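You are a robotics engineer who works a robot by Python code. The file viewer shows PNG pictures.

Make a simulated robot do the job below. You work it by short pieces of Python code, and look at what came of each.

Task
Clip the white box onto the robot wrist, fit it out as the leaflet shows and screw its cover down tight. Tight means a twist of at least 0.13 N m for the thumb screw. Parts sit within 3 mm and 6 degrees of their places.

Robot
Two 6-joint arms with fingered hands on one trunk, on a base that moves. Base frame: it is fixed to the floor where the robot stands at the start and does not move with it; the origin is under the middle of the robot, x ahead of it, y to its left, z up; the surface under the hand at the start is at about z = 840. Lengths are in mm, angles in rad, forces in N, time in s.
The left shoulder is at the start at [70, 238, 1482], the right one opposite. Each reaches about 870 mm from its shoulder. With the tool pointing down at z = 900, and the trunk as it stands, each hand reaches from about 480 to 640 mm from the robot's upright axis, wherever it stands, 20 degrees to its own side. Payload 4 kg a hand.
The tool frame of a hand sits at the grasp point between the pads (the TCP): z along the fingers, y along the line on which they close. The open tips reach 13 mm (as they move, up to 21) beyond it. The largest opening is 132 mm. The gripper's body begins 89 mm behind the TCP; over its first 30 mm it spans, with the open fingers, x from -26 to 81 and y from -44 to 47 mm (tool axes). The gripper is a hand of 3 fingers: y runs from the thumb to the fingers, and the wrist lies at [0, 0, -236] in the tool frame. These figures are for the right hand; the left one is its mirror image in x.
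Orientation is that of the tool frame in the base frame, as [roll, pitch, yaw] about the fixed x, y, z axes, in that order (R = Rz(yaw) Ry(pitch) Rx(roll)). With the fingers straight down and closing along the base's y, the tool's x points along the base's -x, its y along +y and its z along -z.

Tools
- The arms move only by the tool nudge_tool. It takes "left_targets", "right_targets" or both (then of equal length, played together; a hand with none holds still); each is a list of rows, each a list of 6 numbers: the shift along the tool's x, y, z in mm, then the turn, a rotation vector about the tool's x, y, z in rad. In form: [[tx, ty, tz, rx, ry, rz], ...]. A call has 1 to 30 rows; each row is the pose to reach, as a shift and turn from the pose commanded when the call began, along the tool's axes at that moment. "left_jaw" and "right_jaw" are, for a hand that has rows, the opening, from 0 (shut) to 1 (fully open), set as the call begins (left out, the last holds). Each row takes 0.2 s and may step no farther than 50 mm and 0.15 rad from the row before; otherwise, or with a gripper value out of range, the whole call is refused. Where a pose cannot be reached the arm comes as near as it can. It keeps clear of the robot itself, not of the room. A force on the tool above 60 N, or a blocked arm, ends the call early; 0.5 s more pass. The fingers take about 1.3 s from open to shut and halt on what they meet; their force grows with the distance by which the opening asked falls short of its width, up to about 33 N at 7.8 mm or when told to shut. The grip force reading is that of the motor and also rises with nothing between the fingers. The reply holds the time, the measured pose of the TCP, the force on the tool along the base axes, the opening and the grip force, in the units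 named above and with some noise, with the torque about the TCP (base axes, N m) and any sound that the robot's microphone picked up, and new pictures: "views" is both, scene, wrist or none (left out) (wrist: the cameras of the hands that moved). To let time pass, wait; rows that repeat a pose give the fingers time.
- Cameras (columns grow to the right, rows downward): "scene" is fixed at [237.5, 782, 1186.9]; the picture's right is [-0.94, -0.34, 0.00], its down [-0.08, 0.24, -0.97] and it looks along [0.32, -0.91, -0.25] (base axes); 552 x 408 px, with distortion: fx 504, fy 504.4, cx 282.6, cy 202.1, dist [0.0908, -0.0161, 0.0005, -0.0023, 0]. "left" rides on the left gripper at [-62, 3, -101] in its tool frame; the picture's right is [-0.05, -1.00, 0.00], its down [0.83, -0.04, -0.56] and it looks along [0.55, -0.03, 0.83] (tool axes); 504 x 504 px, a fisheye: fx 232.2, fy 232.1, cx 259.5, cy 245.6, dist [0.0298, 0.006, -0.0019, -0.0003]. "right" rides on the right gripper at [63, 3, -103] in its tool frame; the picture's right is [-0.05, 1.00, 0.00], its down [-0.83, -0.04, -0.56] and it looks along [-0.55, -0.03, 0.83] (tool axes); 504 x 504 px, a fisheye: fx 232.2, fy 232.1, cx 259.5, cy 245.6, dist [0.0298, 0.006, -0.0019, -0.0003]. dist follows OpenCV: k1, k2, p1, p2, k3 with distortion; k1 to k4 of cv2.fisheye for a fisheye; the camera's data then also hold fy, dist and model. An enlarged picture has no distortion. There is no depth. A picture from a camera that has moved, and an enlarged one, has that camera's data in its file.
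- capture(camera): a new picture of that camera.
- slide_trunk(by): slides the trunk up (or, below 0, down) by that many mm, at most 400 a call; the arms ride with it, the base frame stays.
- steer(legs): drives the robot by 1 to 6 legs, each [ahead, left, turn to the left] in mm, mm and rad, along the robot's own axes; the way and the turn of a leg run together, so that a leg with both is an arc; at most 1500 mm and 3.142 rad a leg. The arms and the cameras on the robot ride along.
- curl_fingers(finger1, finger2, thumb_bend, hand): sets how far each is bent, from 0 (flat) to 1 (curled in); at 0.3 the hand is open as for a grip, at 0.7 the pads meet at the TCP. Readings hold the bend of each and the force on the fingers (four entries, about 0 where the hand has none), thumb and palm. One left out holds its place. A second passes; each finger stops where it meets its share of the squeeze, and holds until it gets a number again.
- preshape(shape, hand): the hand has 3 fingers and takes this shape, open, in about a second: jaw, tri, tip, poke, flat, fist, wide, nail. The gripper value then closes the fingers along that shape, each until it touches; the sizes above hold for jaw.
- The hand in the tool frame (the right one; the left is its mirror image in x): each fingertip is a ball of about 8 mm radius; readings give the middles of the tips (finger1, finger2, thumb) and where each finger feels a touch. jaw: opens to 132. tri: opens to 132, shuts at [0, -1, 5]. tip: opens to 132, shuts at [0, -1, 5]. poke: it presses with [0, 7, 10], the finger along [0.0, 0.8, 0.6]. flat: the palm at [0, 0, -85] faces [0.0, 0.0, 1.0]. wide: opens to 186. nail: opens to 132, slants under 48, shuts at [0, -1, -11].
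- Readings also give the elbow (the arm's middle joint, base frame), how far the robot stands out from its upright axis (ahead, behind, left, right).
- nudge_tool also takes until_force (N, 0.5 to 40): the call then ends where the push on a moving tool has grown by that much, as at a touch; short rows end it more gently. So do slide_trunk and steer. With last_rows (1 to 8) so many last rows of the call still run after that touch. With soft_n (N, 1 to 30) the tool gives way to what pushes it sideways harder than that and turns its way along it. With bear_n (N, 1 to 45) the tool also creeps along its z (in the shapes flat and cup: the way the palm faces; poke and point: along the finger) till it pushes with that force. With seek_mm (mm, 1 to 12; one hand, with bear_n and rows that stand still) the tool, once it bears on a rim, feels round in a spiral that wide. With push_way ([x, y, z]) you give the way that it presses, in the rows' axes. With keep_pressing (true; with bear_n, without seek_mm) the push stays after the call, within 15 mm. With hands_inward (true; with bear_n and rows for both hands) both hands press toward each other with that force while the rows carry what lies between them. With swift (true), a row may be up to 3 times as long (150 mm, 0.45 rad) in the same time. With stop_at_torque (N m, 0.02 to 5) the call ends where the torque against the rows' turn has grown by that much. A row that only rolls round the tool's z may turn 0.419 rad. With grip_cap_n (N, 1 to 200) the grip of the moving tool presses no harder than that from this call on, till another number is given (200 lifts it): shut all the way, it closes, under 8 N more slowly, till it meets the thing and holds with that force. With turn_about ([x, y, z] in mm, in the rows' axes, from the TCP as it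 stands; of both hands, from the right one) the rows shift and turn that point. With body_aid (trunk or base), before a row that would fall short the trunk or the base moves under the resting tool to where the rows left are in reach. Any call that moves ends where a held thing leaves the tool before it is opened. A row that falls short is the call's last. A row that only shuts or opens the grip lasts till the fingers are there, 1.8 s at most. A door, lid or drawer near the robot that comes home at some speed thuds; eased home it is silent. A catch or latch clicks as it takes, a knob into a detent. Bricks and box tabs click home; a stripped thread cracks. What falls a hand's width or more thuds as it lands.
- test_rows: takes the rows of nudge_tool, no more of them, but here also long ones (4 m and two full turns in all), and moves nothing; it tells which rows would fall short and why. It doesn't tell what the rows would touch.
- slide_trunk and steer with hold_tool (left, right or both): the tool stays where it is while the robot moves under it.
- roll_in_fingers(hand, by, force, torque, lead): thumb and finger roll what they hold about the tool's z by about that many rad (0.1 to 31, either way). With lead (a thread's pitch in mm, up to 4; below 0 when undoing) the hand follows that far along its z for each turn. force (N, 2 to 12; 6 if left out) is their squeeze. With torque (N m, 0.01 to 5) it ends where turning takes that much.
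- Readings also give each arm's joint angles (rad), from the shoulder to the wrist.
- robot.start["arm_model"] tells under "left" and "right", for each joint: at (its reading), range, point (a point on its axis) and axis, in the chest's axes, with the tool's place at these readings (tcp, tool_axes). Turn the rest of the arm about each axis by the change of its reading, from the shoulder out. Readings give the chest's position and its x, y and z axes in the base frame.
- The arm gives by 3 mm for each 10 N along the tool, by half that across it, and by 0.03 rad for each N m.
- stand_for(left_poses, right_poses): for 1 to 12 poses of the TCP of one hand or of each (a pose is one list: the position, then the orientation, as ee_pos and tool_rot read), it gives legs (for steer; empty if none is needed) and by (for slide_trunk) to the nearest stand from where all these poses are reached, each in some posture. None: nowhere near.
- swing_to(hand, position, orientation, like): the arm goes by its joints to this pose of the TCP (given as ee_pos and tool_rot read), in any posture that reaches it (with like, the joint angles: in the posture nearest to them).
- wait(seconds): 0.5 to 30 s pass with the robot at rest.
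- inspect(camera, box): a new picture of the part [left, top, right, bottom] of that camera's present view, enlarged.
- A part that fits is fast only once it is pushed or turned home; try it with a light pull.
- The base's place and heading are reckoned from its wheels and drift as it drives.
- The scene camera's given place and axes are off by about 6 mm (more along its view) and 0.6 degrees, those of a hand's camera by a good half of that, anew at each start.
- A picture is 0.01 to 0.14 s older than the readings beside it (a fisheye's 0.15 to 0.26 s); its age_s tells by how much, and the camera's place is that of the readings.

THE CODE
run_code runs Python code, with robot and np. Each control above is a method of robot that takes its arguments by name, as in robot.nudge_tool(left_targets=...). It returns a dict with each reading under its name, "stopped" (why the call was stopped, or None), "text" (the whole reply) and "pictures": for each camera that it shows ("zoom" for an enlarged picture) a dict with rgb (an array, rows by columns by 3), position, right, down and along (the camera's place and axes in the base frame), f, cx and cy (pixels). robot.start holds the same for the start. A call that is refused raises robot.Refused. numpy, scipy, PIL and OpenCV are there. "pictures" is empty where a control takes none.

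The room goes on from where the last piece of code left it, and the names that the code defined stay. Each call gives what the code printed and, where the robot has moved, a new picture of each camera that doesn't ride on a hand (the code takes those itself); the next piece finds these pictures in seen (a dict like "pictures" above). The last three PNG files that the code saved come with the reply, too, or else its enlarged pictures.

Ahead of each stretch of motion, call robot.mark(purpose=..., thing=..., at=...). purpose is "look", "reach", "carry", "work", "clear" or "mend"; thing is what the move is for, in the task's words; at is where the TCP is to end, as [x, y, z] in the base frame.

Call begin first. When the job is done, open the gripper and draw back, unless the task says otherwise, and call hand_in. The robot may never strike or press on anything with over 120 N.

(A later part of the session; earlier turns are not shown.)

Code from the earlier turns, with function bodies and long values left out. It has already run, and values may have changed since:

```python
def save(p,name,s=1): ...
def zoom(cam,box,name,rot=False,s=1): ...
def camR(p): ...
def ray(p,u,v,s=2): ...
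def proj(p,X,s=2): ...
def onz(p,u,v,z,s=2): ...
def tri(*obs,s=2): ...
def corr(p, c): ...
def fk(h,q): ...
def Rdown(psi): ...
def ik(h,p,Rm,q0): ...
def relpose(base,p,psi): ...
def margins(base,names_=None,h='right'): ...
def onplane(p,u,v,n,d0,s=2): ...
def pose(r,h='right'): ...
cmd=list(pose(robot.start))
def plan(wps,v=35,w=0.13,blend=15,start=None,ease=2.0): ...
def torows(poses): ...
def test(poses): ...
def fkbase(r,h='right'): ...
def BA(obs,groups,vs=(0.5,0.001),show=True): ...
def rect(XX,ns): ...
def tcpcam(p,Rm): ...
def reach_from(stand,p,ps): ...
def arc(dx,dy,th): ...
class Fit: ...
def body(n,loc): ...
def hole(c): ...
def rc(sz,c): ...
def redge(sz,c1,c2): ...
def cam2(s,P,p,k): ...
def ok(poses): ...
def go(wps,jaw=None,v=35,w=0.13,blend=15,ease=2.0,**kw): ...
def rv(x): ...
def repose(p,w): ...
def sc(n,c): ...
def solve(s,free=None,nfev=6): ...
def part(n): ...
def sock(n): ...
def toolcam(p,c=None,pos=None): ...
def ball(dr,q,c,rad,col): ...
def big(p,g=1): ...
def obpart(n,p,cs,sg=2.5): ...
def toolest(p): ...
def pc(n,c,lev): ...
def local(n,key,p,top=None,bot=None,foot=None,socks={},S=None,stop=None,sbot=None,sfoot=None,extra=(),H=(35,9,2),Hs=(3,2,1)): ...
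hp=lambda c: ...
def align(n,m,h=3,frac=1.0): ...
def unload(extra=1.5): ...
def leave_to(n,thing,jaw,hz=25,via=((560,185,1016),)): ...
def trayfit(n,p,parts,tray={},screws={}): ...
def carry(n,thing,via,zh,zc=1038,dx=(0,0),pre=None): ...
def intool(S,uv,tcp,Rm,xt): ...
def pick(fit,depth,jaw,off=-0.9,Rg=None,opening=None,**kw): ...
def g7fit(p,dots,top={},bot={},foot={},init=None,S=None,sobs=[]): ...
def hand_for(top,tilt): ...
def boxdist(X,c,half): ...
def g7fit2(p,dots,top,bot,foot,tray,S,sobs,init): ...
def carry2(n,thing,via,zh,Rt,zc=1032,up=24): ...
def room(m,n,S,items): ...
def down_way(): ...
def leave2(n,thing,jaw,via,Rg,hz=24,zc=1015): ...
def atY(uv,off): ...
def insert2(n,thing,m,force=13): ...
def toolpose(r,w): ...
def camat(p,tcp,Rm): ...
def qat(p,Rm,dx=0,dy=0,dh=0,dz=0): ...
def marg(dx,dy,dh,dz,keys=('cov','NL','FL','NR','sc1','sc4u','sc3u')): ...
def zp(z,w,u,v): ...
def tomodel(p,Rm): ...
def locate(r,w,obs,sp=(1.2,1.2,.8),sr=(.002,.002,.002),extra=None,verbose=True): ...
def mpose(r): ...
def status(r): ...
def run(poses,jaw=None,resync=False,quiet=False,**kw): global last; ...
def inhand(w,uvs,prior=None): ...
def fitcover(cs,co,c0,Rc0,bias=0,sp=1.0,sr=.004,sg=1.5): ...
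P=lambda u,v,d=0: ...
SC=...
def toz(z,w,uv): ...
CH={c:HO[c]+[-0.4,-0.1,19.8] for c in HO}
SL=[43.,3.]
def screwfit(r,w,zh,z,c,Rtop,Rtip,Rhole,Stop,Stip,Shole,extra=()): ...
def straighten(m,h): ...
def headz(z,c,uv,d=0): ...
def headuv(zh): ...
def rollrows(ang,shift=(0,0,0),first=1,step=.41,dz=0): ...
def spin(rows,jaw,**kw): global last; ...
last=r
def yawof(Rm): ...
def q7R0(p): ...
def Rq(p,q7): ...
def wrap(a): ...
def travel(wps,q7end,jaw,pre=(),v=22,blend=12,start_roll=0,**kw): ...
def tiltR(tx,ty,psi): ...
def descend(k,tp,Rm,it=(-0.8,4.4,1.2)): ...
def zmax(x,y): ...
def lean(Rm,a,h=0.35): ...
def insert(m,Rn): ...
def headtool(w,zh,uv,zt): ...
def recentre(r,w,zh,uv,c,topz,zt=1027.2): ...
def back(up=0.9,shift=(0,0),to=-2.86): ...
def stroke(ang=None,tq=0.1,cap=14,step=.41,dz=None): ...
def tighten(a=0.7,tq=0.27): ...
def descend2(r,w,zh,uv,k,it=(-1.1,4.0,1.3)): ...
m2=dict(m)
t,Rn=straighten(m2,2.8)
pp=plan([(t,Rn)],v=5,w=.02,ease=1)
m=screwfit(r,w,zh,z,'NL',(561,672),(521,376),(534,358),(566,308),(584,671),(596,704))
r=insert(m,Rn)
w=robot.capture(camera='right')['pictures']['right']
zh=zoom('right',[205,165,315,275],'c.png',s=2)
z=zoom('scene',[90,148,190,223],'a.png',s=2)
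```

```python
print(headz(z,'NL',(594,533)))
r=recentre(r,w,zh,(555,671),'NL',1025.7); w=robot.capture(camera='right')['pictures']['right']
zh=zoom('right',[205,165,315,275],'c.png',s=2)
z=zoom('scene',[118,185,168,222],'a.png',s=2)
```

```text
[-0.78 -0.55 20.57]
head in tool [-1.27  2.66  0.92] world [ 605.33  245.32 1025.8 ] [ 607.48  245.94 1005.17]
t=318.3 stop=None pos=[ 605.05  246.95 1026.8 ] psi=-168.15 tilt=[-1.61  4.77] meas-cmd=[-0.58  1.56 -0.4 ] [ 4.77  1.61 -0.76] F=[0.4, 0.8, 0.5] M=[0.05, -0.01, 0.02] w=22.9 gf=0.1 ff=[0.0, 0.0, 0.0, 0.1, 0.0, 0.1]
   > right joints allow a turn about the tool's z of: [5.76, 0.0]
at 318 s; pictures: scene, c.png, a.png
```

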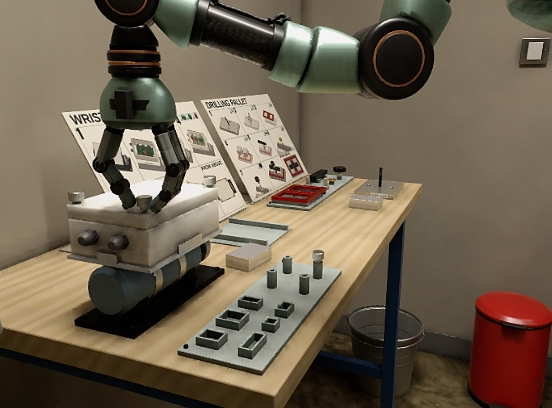

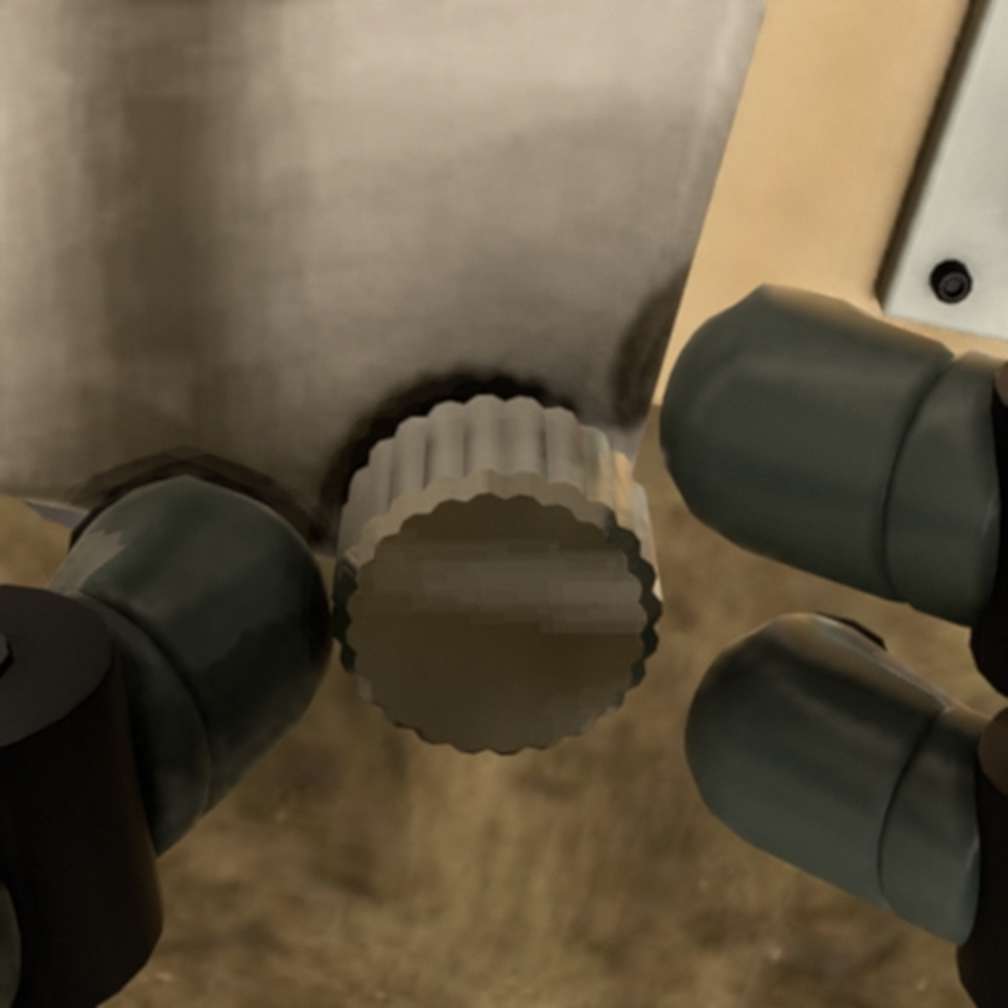

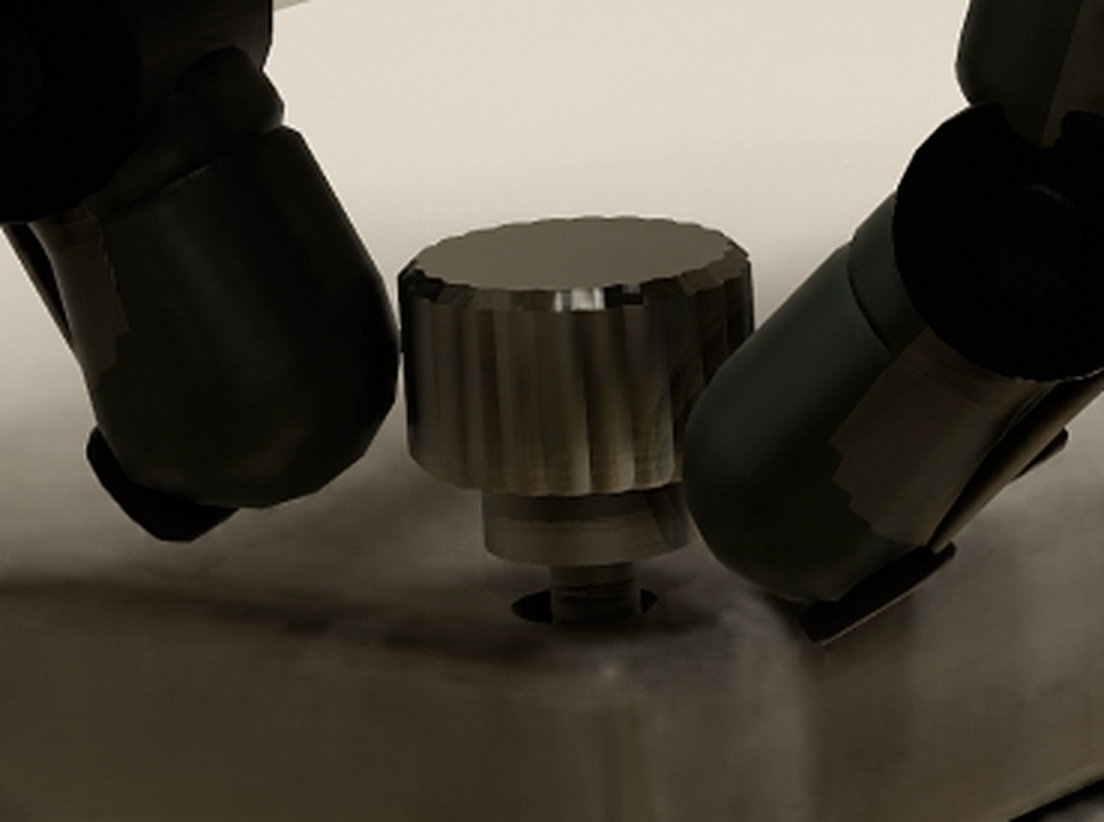

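```python
q7=last['right_joint angles'][6]
r=spin(rollrows(2.86-q7,shift=(2.0,-0.9,0),first=3,dz=.85),0,grip_cap_n=14,stop_at_torque=0.1)
z=zoom('scene',[118,185,168,222],'a.png',s=2)
w=robot.capture(camera='right')['pictures']['right']; zh=zoom('right',[205,165,315,275],'c.png',s=2)
```

```text
t=322.4 stop=None pos=[ 607.24  245.24 1026.3 ] psi=-135.38 tilt=[3.96 1.1 ] meas-cmd=[ 0.33  1.63 -0.05] [ 1.11 -3.96 -3.94] F=[-0.8, 2.3, -0.7] M=[-0.03, 0.01, 0.05] w=8.9 gf=11.1 ff=[4.2, 8.9, 0.1, 0.0, 11.6, 0.1]
   > right joints allow a turn about the tool's z of: [0.0, -5.76]
   q7 2.861 [[11.8, 9.9, 4.6], [-11.8, 11.2, 5.7], [-0.3, -16.3, 4.1]] [[7.4, 6.1, 5.2], [-8.0, 6.7, 5.9], [-1.1, -9.4, 3.6]]
at 322 s; pictures: scene, a.png, c.png
```

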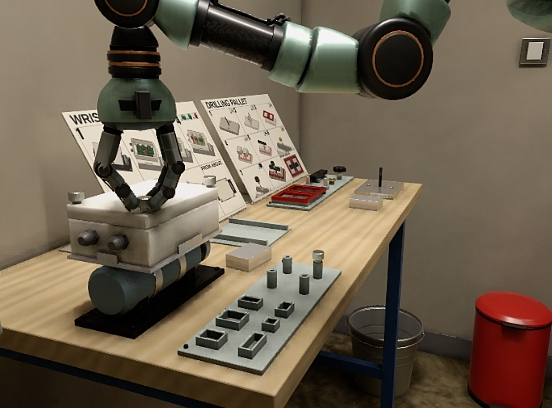

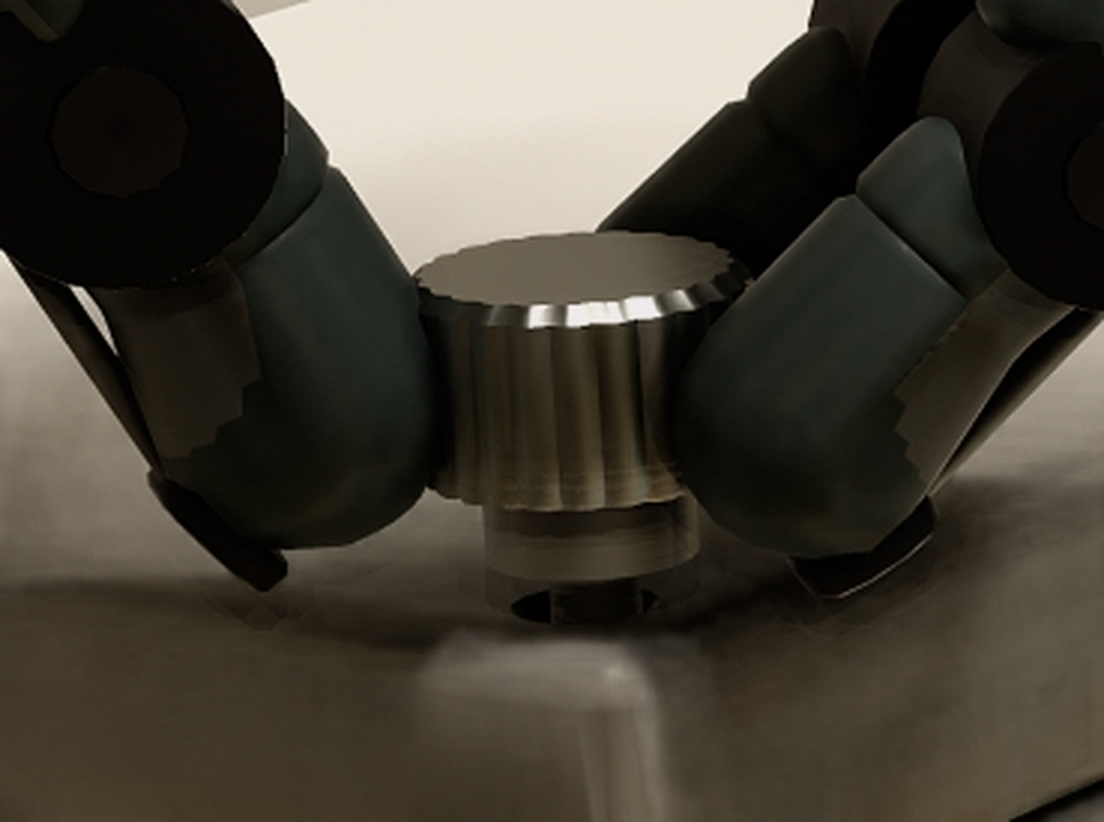

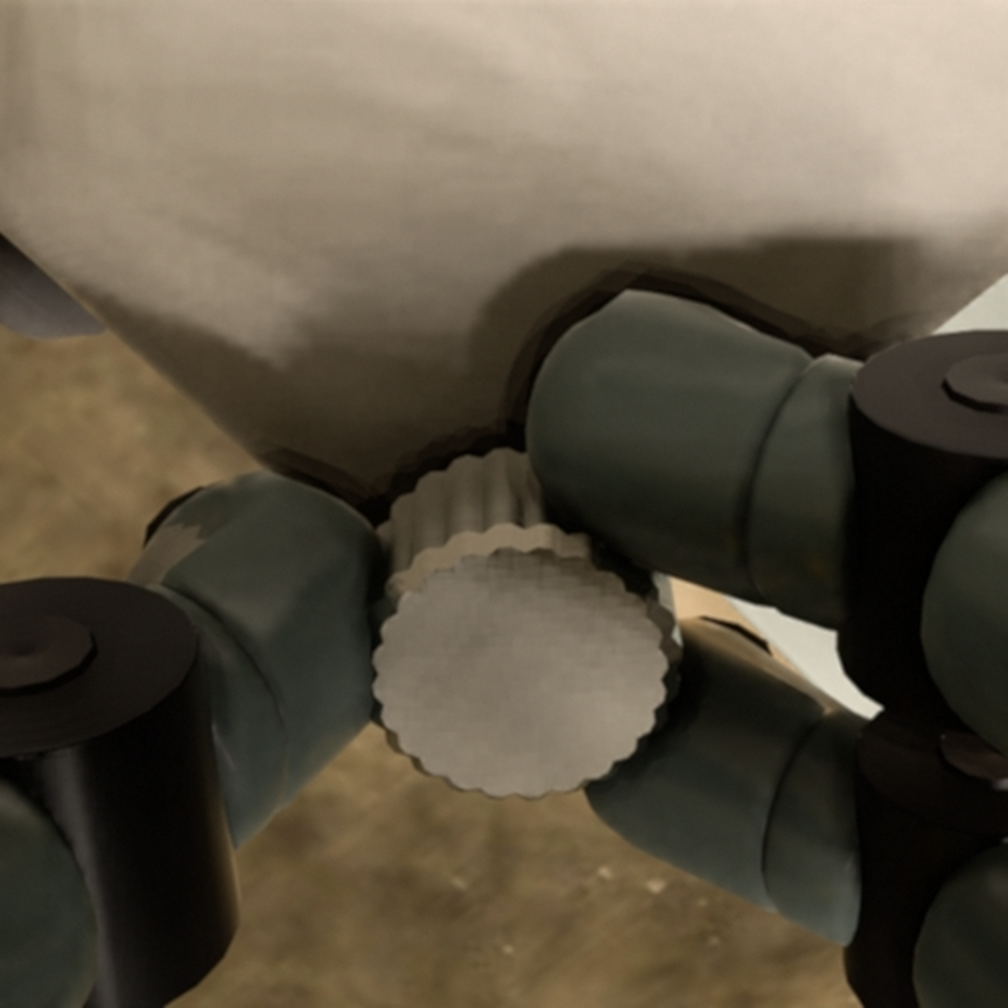

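```python
def rundown(n,shift=(0,0),box=None):
    for i in range(n):
        q7=last['right_joint angles'][6]
        sh=shift if i==0 else (0,0)
        spin(rollrows(-2.86-q7,shift=(sh[0],sh[1],0),dz=-0.87,first=3 if any(sh) else 1),25/132)
        r=stroke(tq=0.1,step=.41 if i<n-1 else .3,cap=15 if i<n-1 else 18)
        if r['stopped']: break
    return r
r=rundown(4,shift=(-1.0,0.5))
z=zoom('scene',[118,185,168,222],'a.png',s=2)
```

```text
t=326.4 stop=None pos=[ 605.14  245.25 1024.9 ] psi=-167.29 tilt=[6.43 1.45] meas-cmd=[-0.71  1.28 -2.32] [ 1.45 -6.43  1.24] F=[0.2, 0.7, -0.4] M=[-0.04, 0.0, -0.01] w=26.5 gf=0.0 ff=[0.0, 0.0, 0.0, 0.0, 0.0, 0.0]
   > right joints allow a turn about the tool's z of: [5.76, 0.0]
   q7 -2.868 [[13.1, 21.1, 4.6], [-12.8, 21.6, 4.5], [-0.4, -22.0, 3.6]] None
t=330.9 stop=None pos=[ 607.14  245.54 1025.7 ] psi=-135.72 tilt=[-3.27 -1.79] meas-cmd=[ 1.29  1.58 -0.65] [-1.8   3.27 -2.94] F=[-0.4, 1.3, 0.0] M=[0.0, 0.03, 0.02] w=12.3 gf=10.5 ff=[7.0, 6.4, 0.0, 0.0, 10.2, 0.1]
   > right joints allow a turn about the tool's z of: [0.0, -5.76]
   q7 2.868 [[12.0, 9.3, 4.6], [-12.6, 10.2, 4.4], [-0.2, -17.1, 3.6]] [[7.3, 6.1, 4.9], [-7.6, 7.6, 5.2], [0.0, -10.0, 4.0]]
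t=335.4 stop=None pos=[ 605.64  245.25 1025.5 ] psi=-167.41 tilt=[ 3.94 -1.17] meas-cmd=[-0.21  1.28 -1.72] [-1.17 -3.94 -0.75] F=[-0.4, 0.0, 0.5] M=[0.03, -0.03, -0.01] w=26.1 gf=0.0 ff=[0.1, 0.0, 0.1, 0.0, 0.0, 0.1]
   > right joints allow a turn about the tool's z of: [5.76, 0.0]
   q7 -2.866 [[12.0, 19.9, 5.2], [-11.9, 21.1, 5.7], [0.7, -21.6, 5.1]] None
t=339.7 stop=None pos=[ 607.44  244.24 1025.8 ] psi=-135.66 tilt=[ 3.24 -1.03] meas-cmd=[ 1.59  0.28 -0.56] [-1.03 -3.24 -3.94] F=[2.0, -1.8, -0.1] M=[-0.03, 0.02, 0.02] w=11.3 gf=15.3 ff=[8.1, 6.2, 0.1, 0.0, 12.4, 0.1]
   > right joints allow a turn about the tool's z of: [0.0, -5.76]
   q7 2.864 [[11.7, 7.4, 4.6], [-11.7, 9.4, 5.1], [0.7, -16.8, 3.2]] [[7.0, 4.9, 4.9], [-8.5, 6.3, 5.0], [-0.1, -10.9, 3.3]]
t=344.2 stop=None pos=[ 605.34  245.55 1026.7 ] psi=-167.69 tilt=[-2.53 -0.55] meas-cmd=[-0.51  1.58 -0.53] [-0.56  2.53 -3.76] F=[-0.9, 0.0, -1.2] M=[0.01, -0.01, -0.01] w=26.0 gf=0.1 ff=[0.0, 0.0, 0.0, 0.1, 0.0, 0.0]
   > right joints allow a turn about the tool's z of: [5.76, 0.0]
   q7 -2.859 [[12.4, 21.0, 5.3], [-11.7, 20.3, 4.5], [1.3, -20.9, 4.8]] None
t=348.5 stop=None pos=[ 607.14  243.74 1026.2 ] psi=-135.66 tilt=[ 3.77 -4.71] meas-cmd=[ 1.29 -0.22 -0.16] [-4.69 -3.79 -8.95] F=[2.2, -1.7, 0.7] M=[-0.03, 0.0, 0.04] w=11.6 gf=15.2 ff=[5.6, 8.3, 0.0, 0.0, 12.5, 0.1]
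   > right joints allow a turn about the tool's z of: [0.0, -5.76]
   q7 2.862 [[11.7, 6.8, 4.5], [-11.7, 11.5, 4.5], [0.3, -16.8, 3.1]] [[6.5, 3.9, 4.7], [-9.1, 6.0, 5.2], [-0.1, -11.5, 3.3]]
t=352.9 stop=None pos=[ 606.35  245.84 1026.9 ] psi=-167.35 tilt=[0.9  3.28] meas-cmd=[ 0.49  1.88 -0.33] [ 3.28 -0.9  -0.76] F=[-0.6, 0.3, 0.8] M=[-0.03, 0.01, 0.0] w=26.5 gf=0.1 ff=[0.0, 0.1, 0.0, 0.0, 0.1, 0.1]
   > right joints allow a turn about the tool's z of: [5.76, 0.0]
   q7 -2.864 [[11.9, 20.4, 4.7], [-12.2, 20.7, 4.9], [0.7, -20.4, 4.0]] None
t=357.9 stop=stopped in row 19 (right hand): the torque grew by the amount asked; the commanded pose is now the measured one pos=[ 608.74  245.14 1025.8 ] psi=-87.99 tilt=[-2.77 -6.69] meas-cmd=[0. 0. 0.] [0. 0. 0.] F=[0.9, -1.3, 0.0] M=[-0.01, 0.01, 0.01] w=10.9 gf=18.2 ff=[9.7, 10.8, 0.0, 0.1, 15.4, 0.0]
   > right joints allow a turn about the tool's z of: [0.873, -4.887]
   > stopped in row 19 (right hand): the torque grew by the amount asked; the commanded pose is now the measured one
   q7 2.032 [[12.0, 8.4, 3.5], [-10.8, 10.2, 4.4], [-0.8, -16.0, 2.9]] [[6.7, 5.0, 4.0], [-8.8, 5.6, 5.0], [0.1, -9.2, 3.2]]
at 358 s; pictures: scene, a.png
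```

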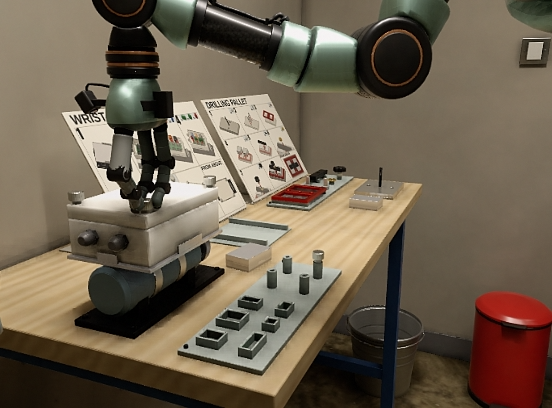

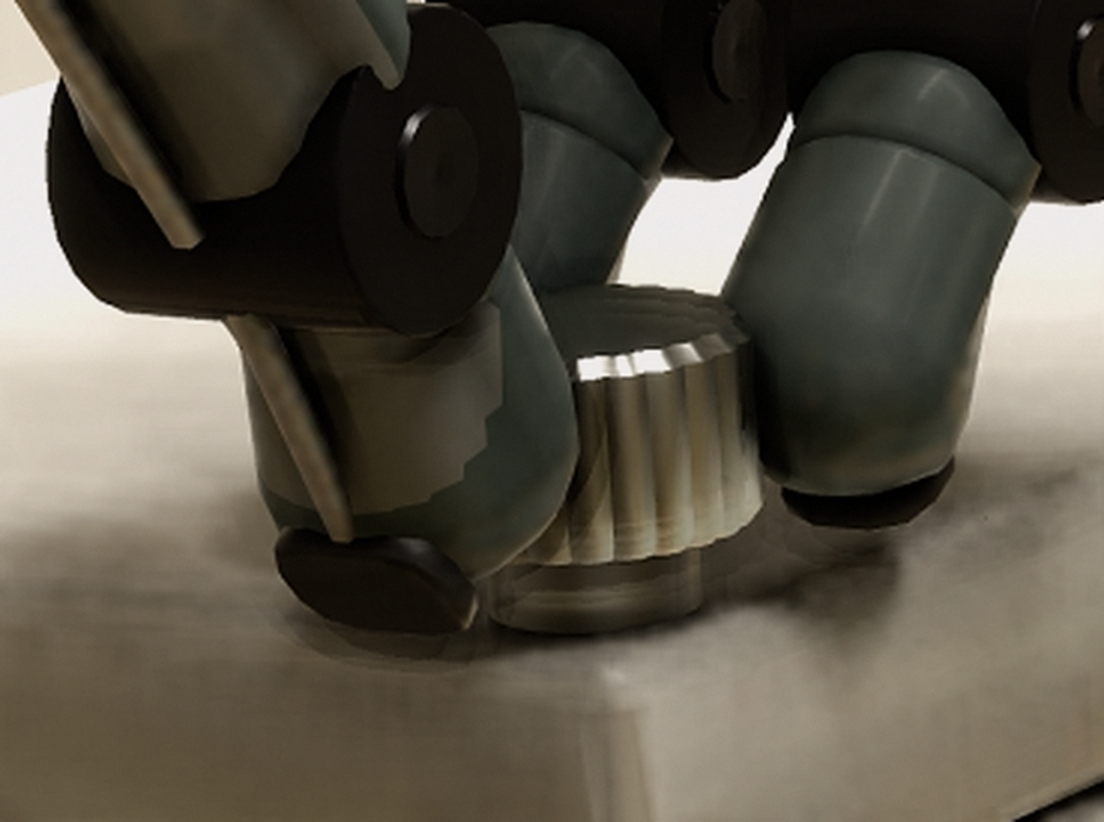

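```python
r=tighten(0.62)
```

```text
t=360.6 stop=None pos=[ 608.74  244.94 1025.6 ] psi=-122.83 tilt=[-4.36 -8.6 ] meas-cmd=[-0.  -0.2 -0.2] [-1.87  1.68 11.98] F=[-1.2, -0.8, 0.0] M=[0.01, 0.06, 0.25] w=10.9 gf=23.4 ff=[20.5, 13.8, 0.0, 0.0, 20.8, 0.0]
   > right joints allow a turn about the tool's z of: [0.349, -5.585]
   q7 2.641 [[11.6, 6.9, 3.9], [-11.9, 11.1, 5.4], [-0.8, -16.0, 2.9]] [[7.1, 5.2, 4.9], [-8.9, 7.7, 5.2], [-0.5, -9.5, 3.1]]
at 361 s; pictures: scene
```

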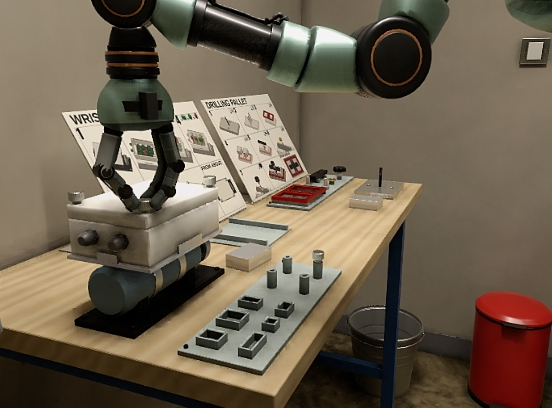

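```python
cmd[1]=tiltR(-2.0,-5.0,np.radians(-122.9)); cmd[0]=np.array([607.2,245.0,1025.8])
Rg=Rq(SC['sc4'],-2.75); g=SC['sc4']-3.6*Rg[:,1]
robot.mark(purpose='reach',thing='thumb screw',at=(g+[0,0,1.5]).round(0).tolist())
p0=cmd[0].copy()
r=travel([p0+[0,0,30],[562,208,1041],[505,130,1012],g+[4,8,70],g+[0,0,22]],-2.75,33/132,pre=[p0],v=25,blend=9,start_roll=1,swift=True)
w=robot.capture(camera='right')['pictures']['right']; save(w,'b.png',2)
zh=zoom('right',[205,165,315,275],'c.png',s=2)
z=zoom('scene',[55,155,235,290],'a.png',s=2)
```

```text
18 rows, roll -5.57
t=365.5 stop=None pos=[439.82  16.71 913.9 ] psi=-164.26 tilt=[-3.61 -4.13] meas-cmd=[-1.08  0.15 -0.8 ] [ 0.84  1.57 -8.65] F=[-0.2, 0.3, -0.3] M=[-0.04, 0.02, 0.0] w=35.9 gf=0.0 ff=[0.1, 0.1, 0.0, 0.0, 0.1, 0.0]
   > right joints allow a turn about the tool's z of: [5.76, -0.175]
   q7 -2.747 [[11.8, 24.6, 5.0], [-11.7, 25.1, 4.8], [-0.4, -26.1, 4.0]] None
at 366 s; pictures: scene, b.png, c.png, a.png
```

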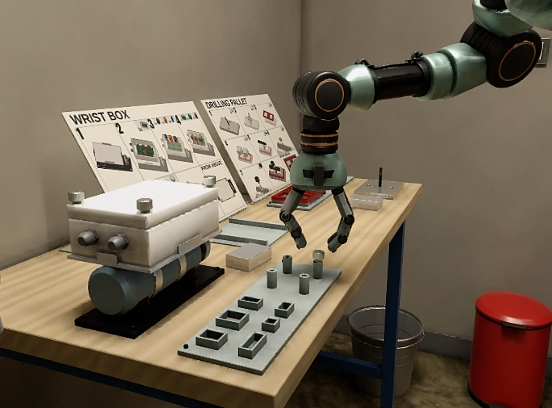

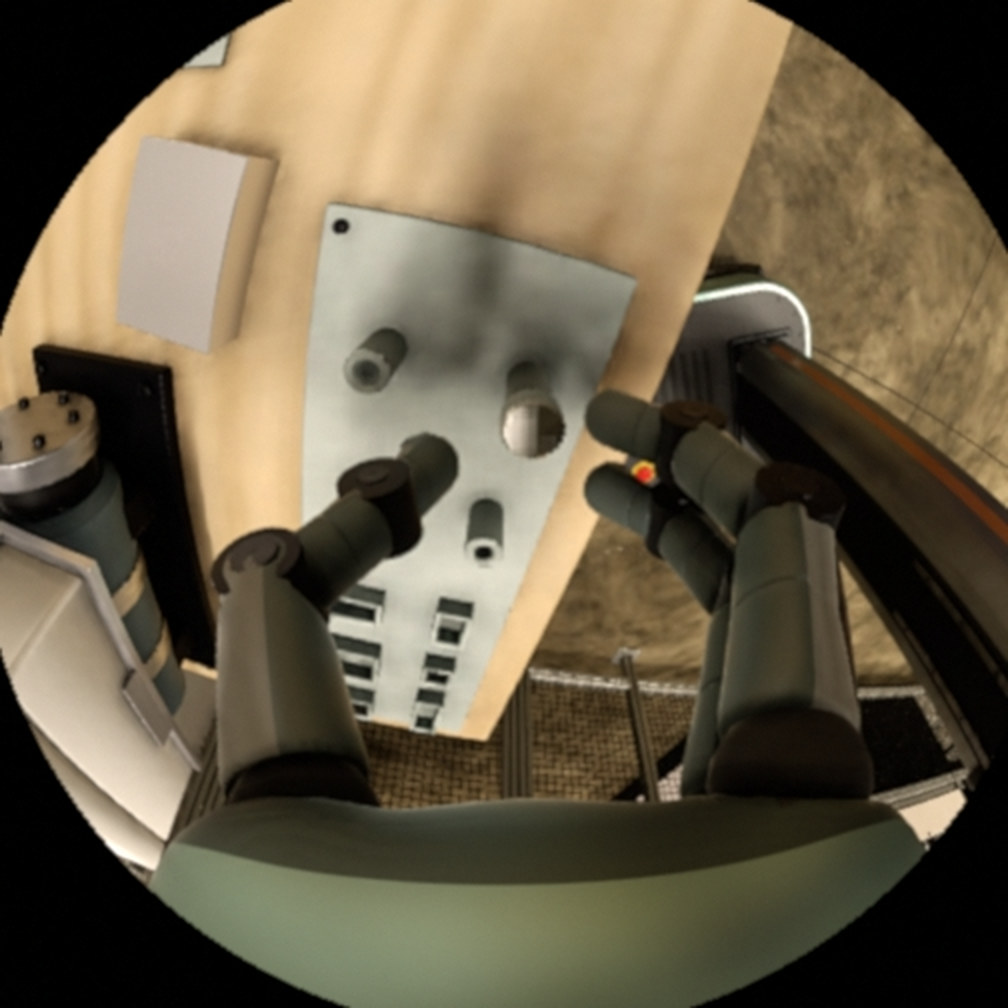

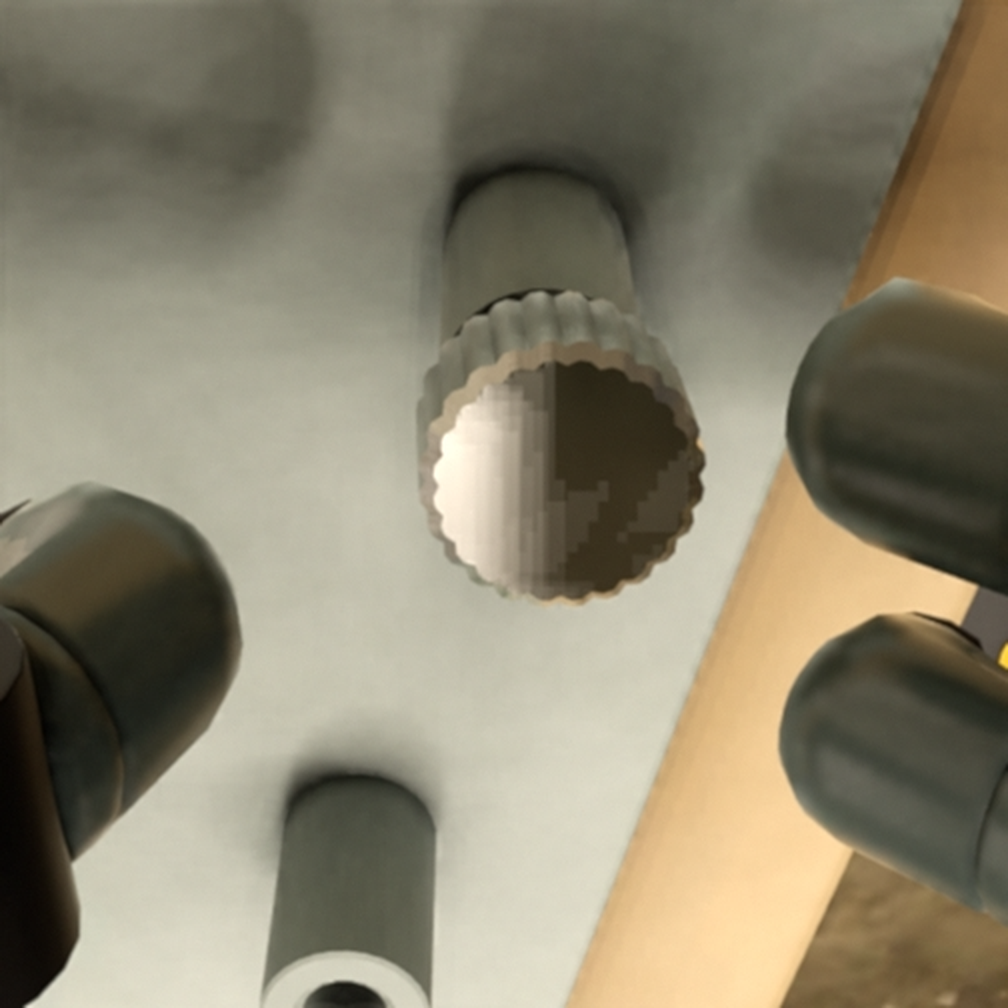

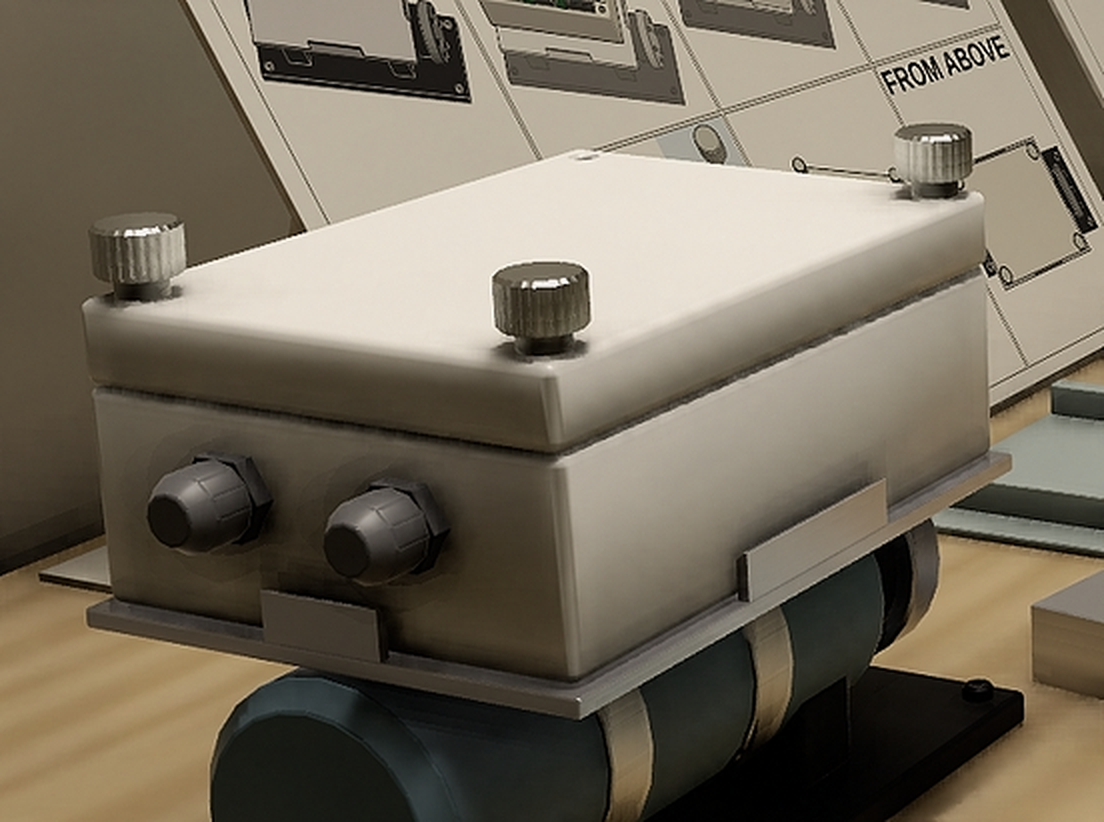

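```python
r=descend2(r,w,zh,(564,480),'sc4',it=(-0.9,3.6,1.3)); w=robot.capture(camera='right')['pictures']['right']
zh=zoom('right',[205,165,315,275],'c.png',s=2)
```

```text
head in tool [ 0.16  3.87 21.52] world [435.29  15.09 892.72] [437.4  15.7 892.7]
t=366.5 stop=None pos=[439.91  15.11 893.  ] psi=-164.37 tilt=[ 3.42 -6.31] meas-cmd=[ 0.92 -0.11 -1.02] [-6.3  -3.44 -6.24] F=[0.1, -0.3, -0.5] M=[-0.01, -0.01, 0.02] w=35.9 gf=0.1 ff=[0.1, 0.0, 0.1, 0.1, 0.1, 0.1]
   > right joints allow a turn about the tool's z of: [5.76, -0.175]
at 367 s; pictures: scene, c.png
```

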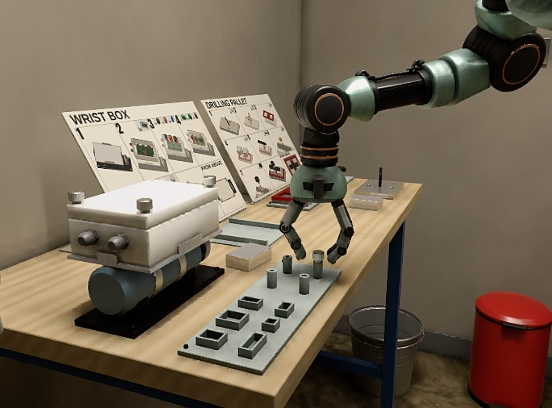

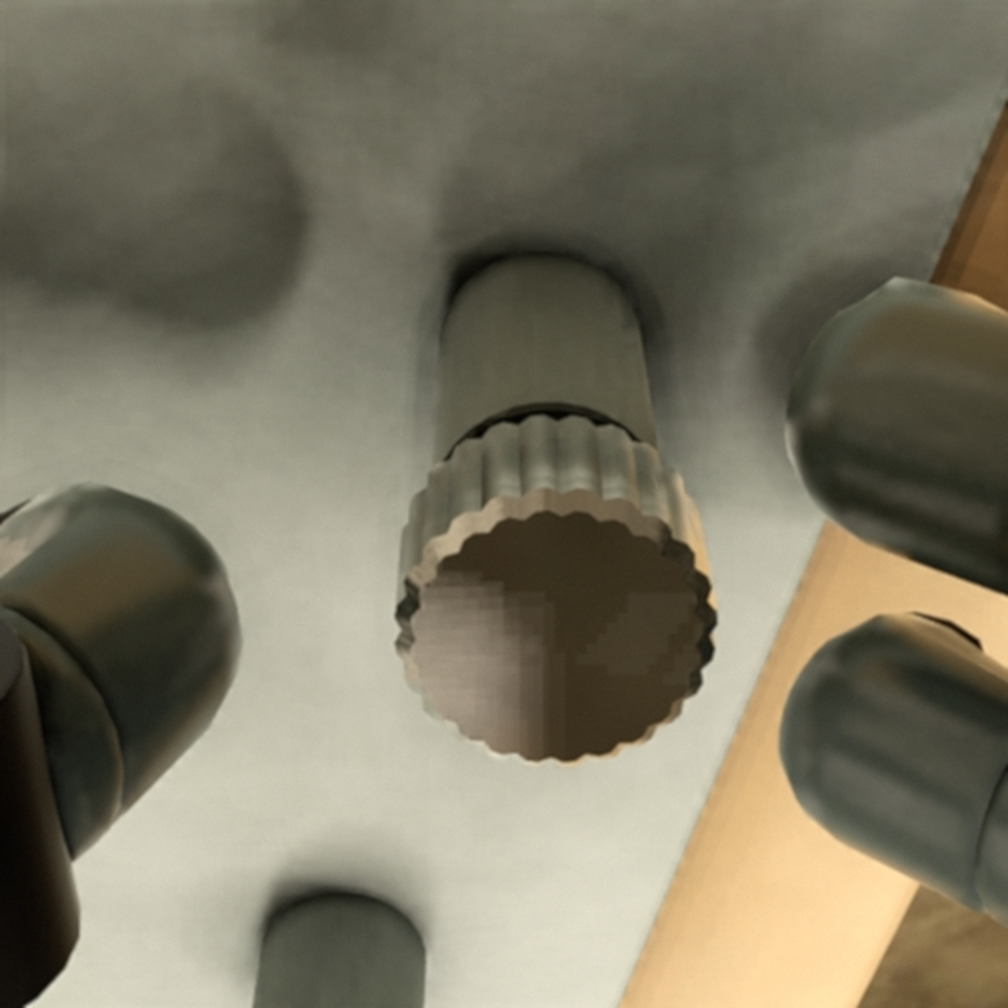

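```python
r=spin([[1.1,-0.5,0,0,0,0]]*7,0,grip_cap_n=15)
zh=zoom('right',[205,165,315,275],'c.png',s=2)
p0=cmd[0].copy(); Rc=cmd[1]
Rh=Rq(CH['FR']+[0,0,57],-2.85); t=CH['FR']+[.6,0,0]-Rh@np.array([0,3.3,0])+[0,0,56]
pp=[(p0+[0,0,4],Rc),(p0+[0,0,13],Rc),(p0+[0,0,28],Rc)]
pp+=plan([(p0+[2,1,70],Rc),(np.array([545,25,1055.]),Rh),(np.array([640,42,1069.]),Rh),(t+[-22,-12,6],Rh),(t,Rh)],v=34,blend=14,start=pp[-1],ease=1.8)
ok(pp); print(np.array([p for p,_ in pp]).round(0))
```

```text
t=368.4 stop=None pos=[441.32  16.51 893.8 ] psi=-164.37 tilt=[ 3.42 -6.31] meas-cmd=[ 1.54  2.21 -0.22] [-6.3  -3.44 -6.24] F=[0.1, 0.0, -0.2] M=[0.0, 0.0, -0.01] w=10.7 gf=10.8 ff=[3.8, 5.4, 0.0, 0.1, 8.8, 0.1]
   > right joints allow a turn about the tool's z of: [5.76, -0.175]
   q7 -2.782 [[11.5, 11.0, 4.7], [-11.6, 12.8, 5.0], [0.1, -14.4, 4.2]] [[6.7, 7.3, 5.5], [-7.9, 7.8, 5.3], [-0.9, -7.6, 3.3]]
[[ 440.   14.  898.]
 [ 440.   14.  907.]
 [ 440.   14.  922.]
 [ 440.   15.  931.]
 [ 443.   15.  956.]
 [ 461.   17.  981.]
 [ 485.   19. 1002.]
 [ 508.   22. 1023.]
 [ 533.   24. 1043.]
 [ 560.   28. 1057.]
 [ 591.   33. 1062.]
 [ 622.   39. 1066.]
 [ 652.   49. 1068.]
 [ 680.   63. 1067.]
 [ 703.   75. 1063.]
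 [ 710.   80. 1061.]]
at 368 s; pictures: scene, c.png
```

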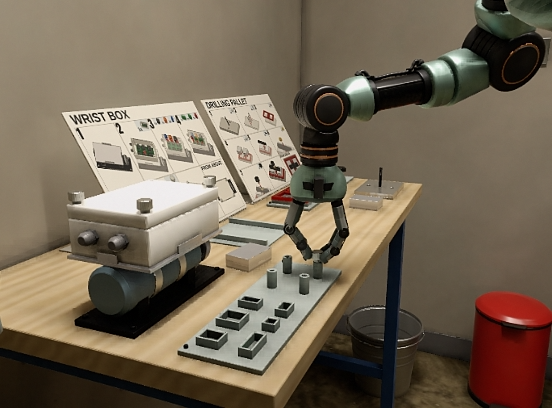

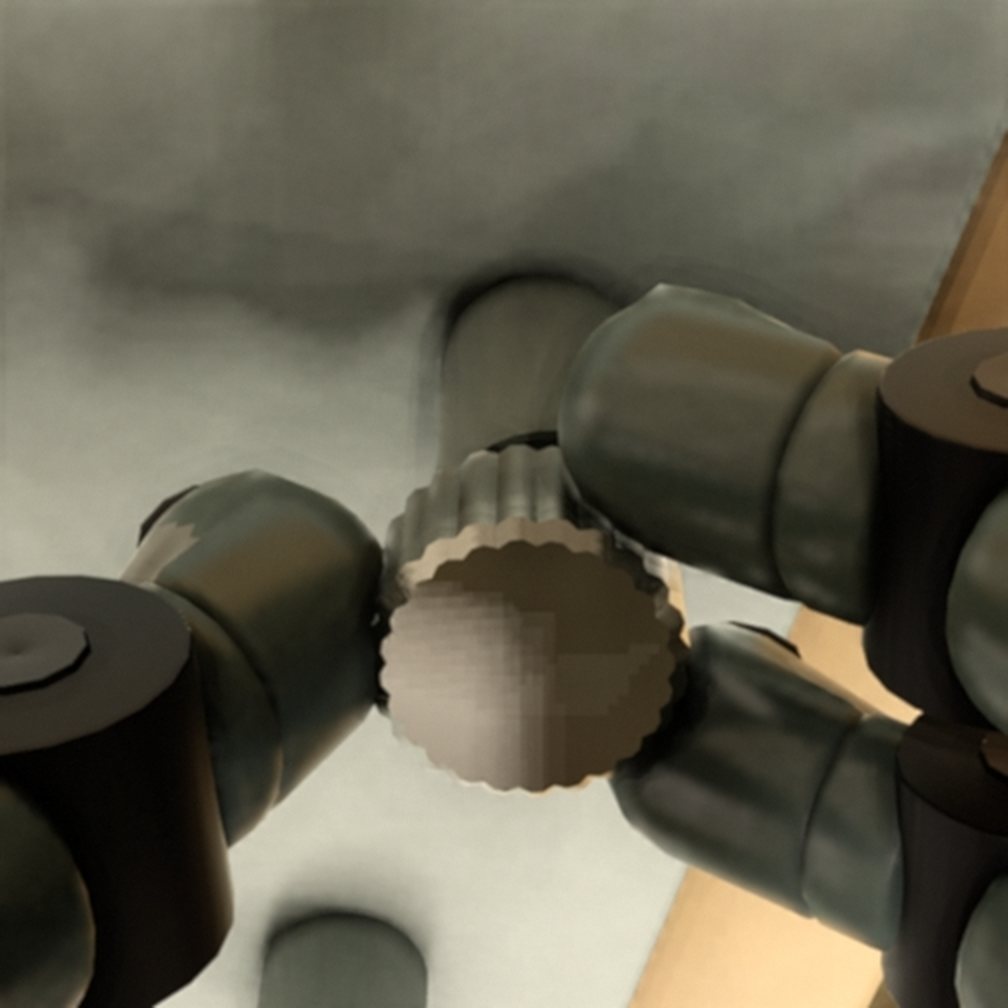

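```python
robot.mark(purpose='carry',thing='thumb screw',at=[float(round(t[0])),float(round(t[1])),1027])
r=run(pp); print(r['right_fingertips'],r.get('right_touch'),r['right_joint angles'])
w=robot.capture(camera='right')['pictures']['right']; save(w,'b.png',2)
zh=zoom('right',[205,165,315,275],'c.png',s=2)
z=zoom('scene',[110,128,190,188],'a.png',s=2)
```

```text
t=372.1 stop=None pos=[ 711.78   79.94 1061.6 ] psi=-173.88 tilt=[ 3.89 -2.6 ] meas-cmd=[1.35 0.33 0.43] [-2.6  -3.89 -1.53] F=[0.0, -0.6, 0.7] M=[0.03, 0.0, 0.01] w=9.4 gf=10.7 ff=[4.1, 6.9, 0.0, 0.1, 9.8, 0.1]
   > right joints allow a turn about the tool's z of: [5.76, 0.0]
[[11.5, 11.0, 4.7], [-11.6, 12.8, 5.0], [0.1, -14.4, 4.2]] [[7.0, 7.0, 4.9], [-8.3, 7.9, 4.2], [-0.9, -7.7, 4.4]] [0.485, 0.438, 0.0, 1.344, 0.398, -1.843, -2.854]
at 372 s; pictures: scene, b.png, c.png, a.png
```

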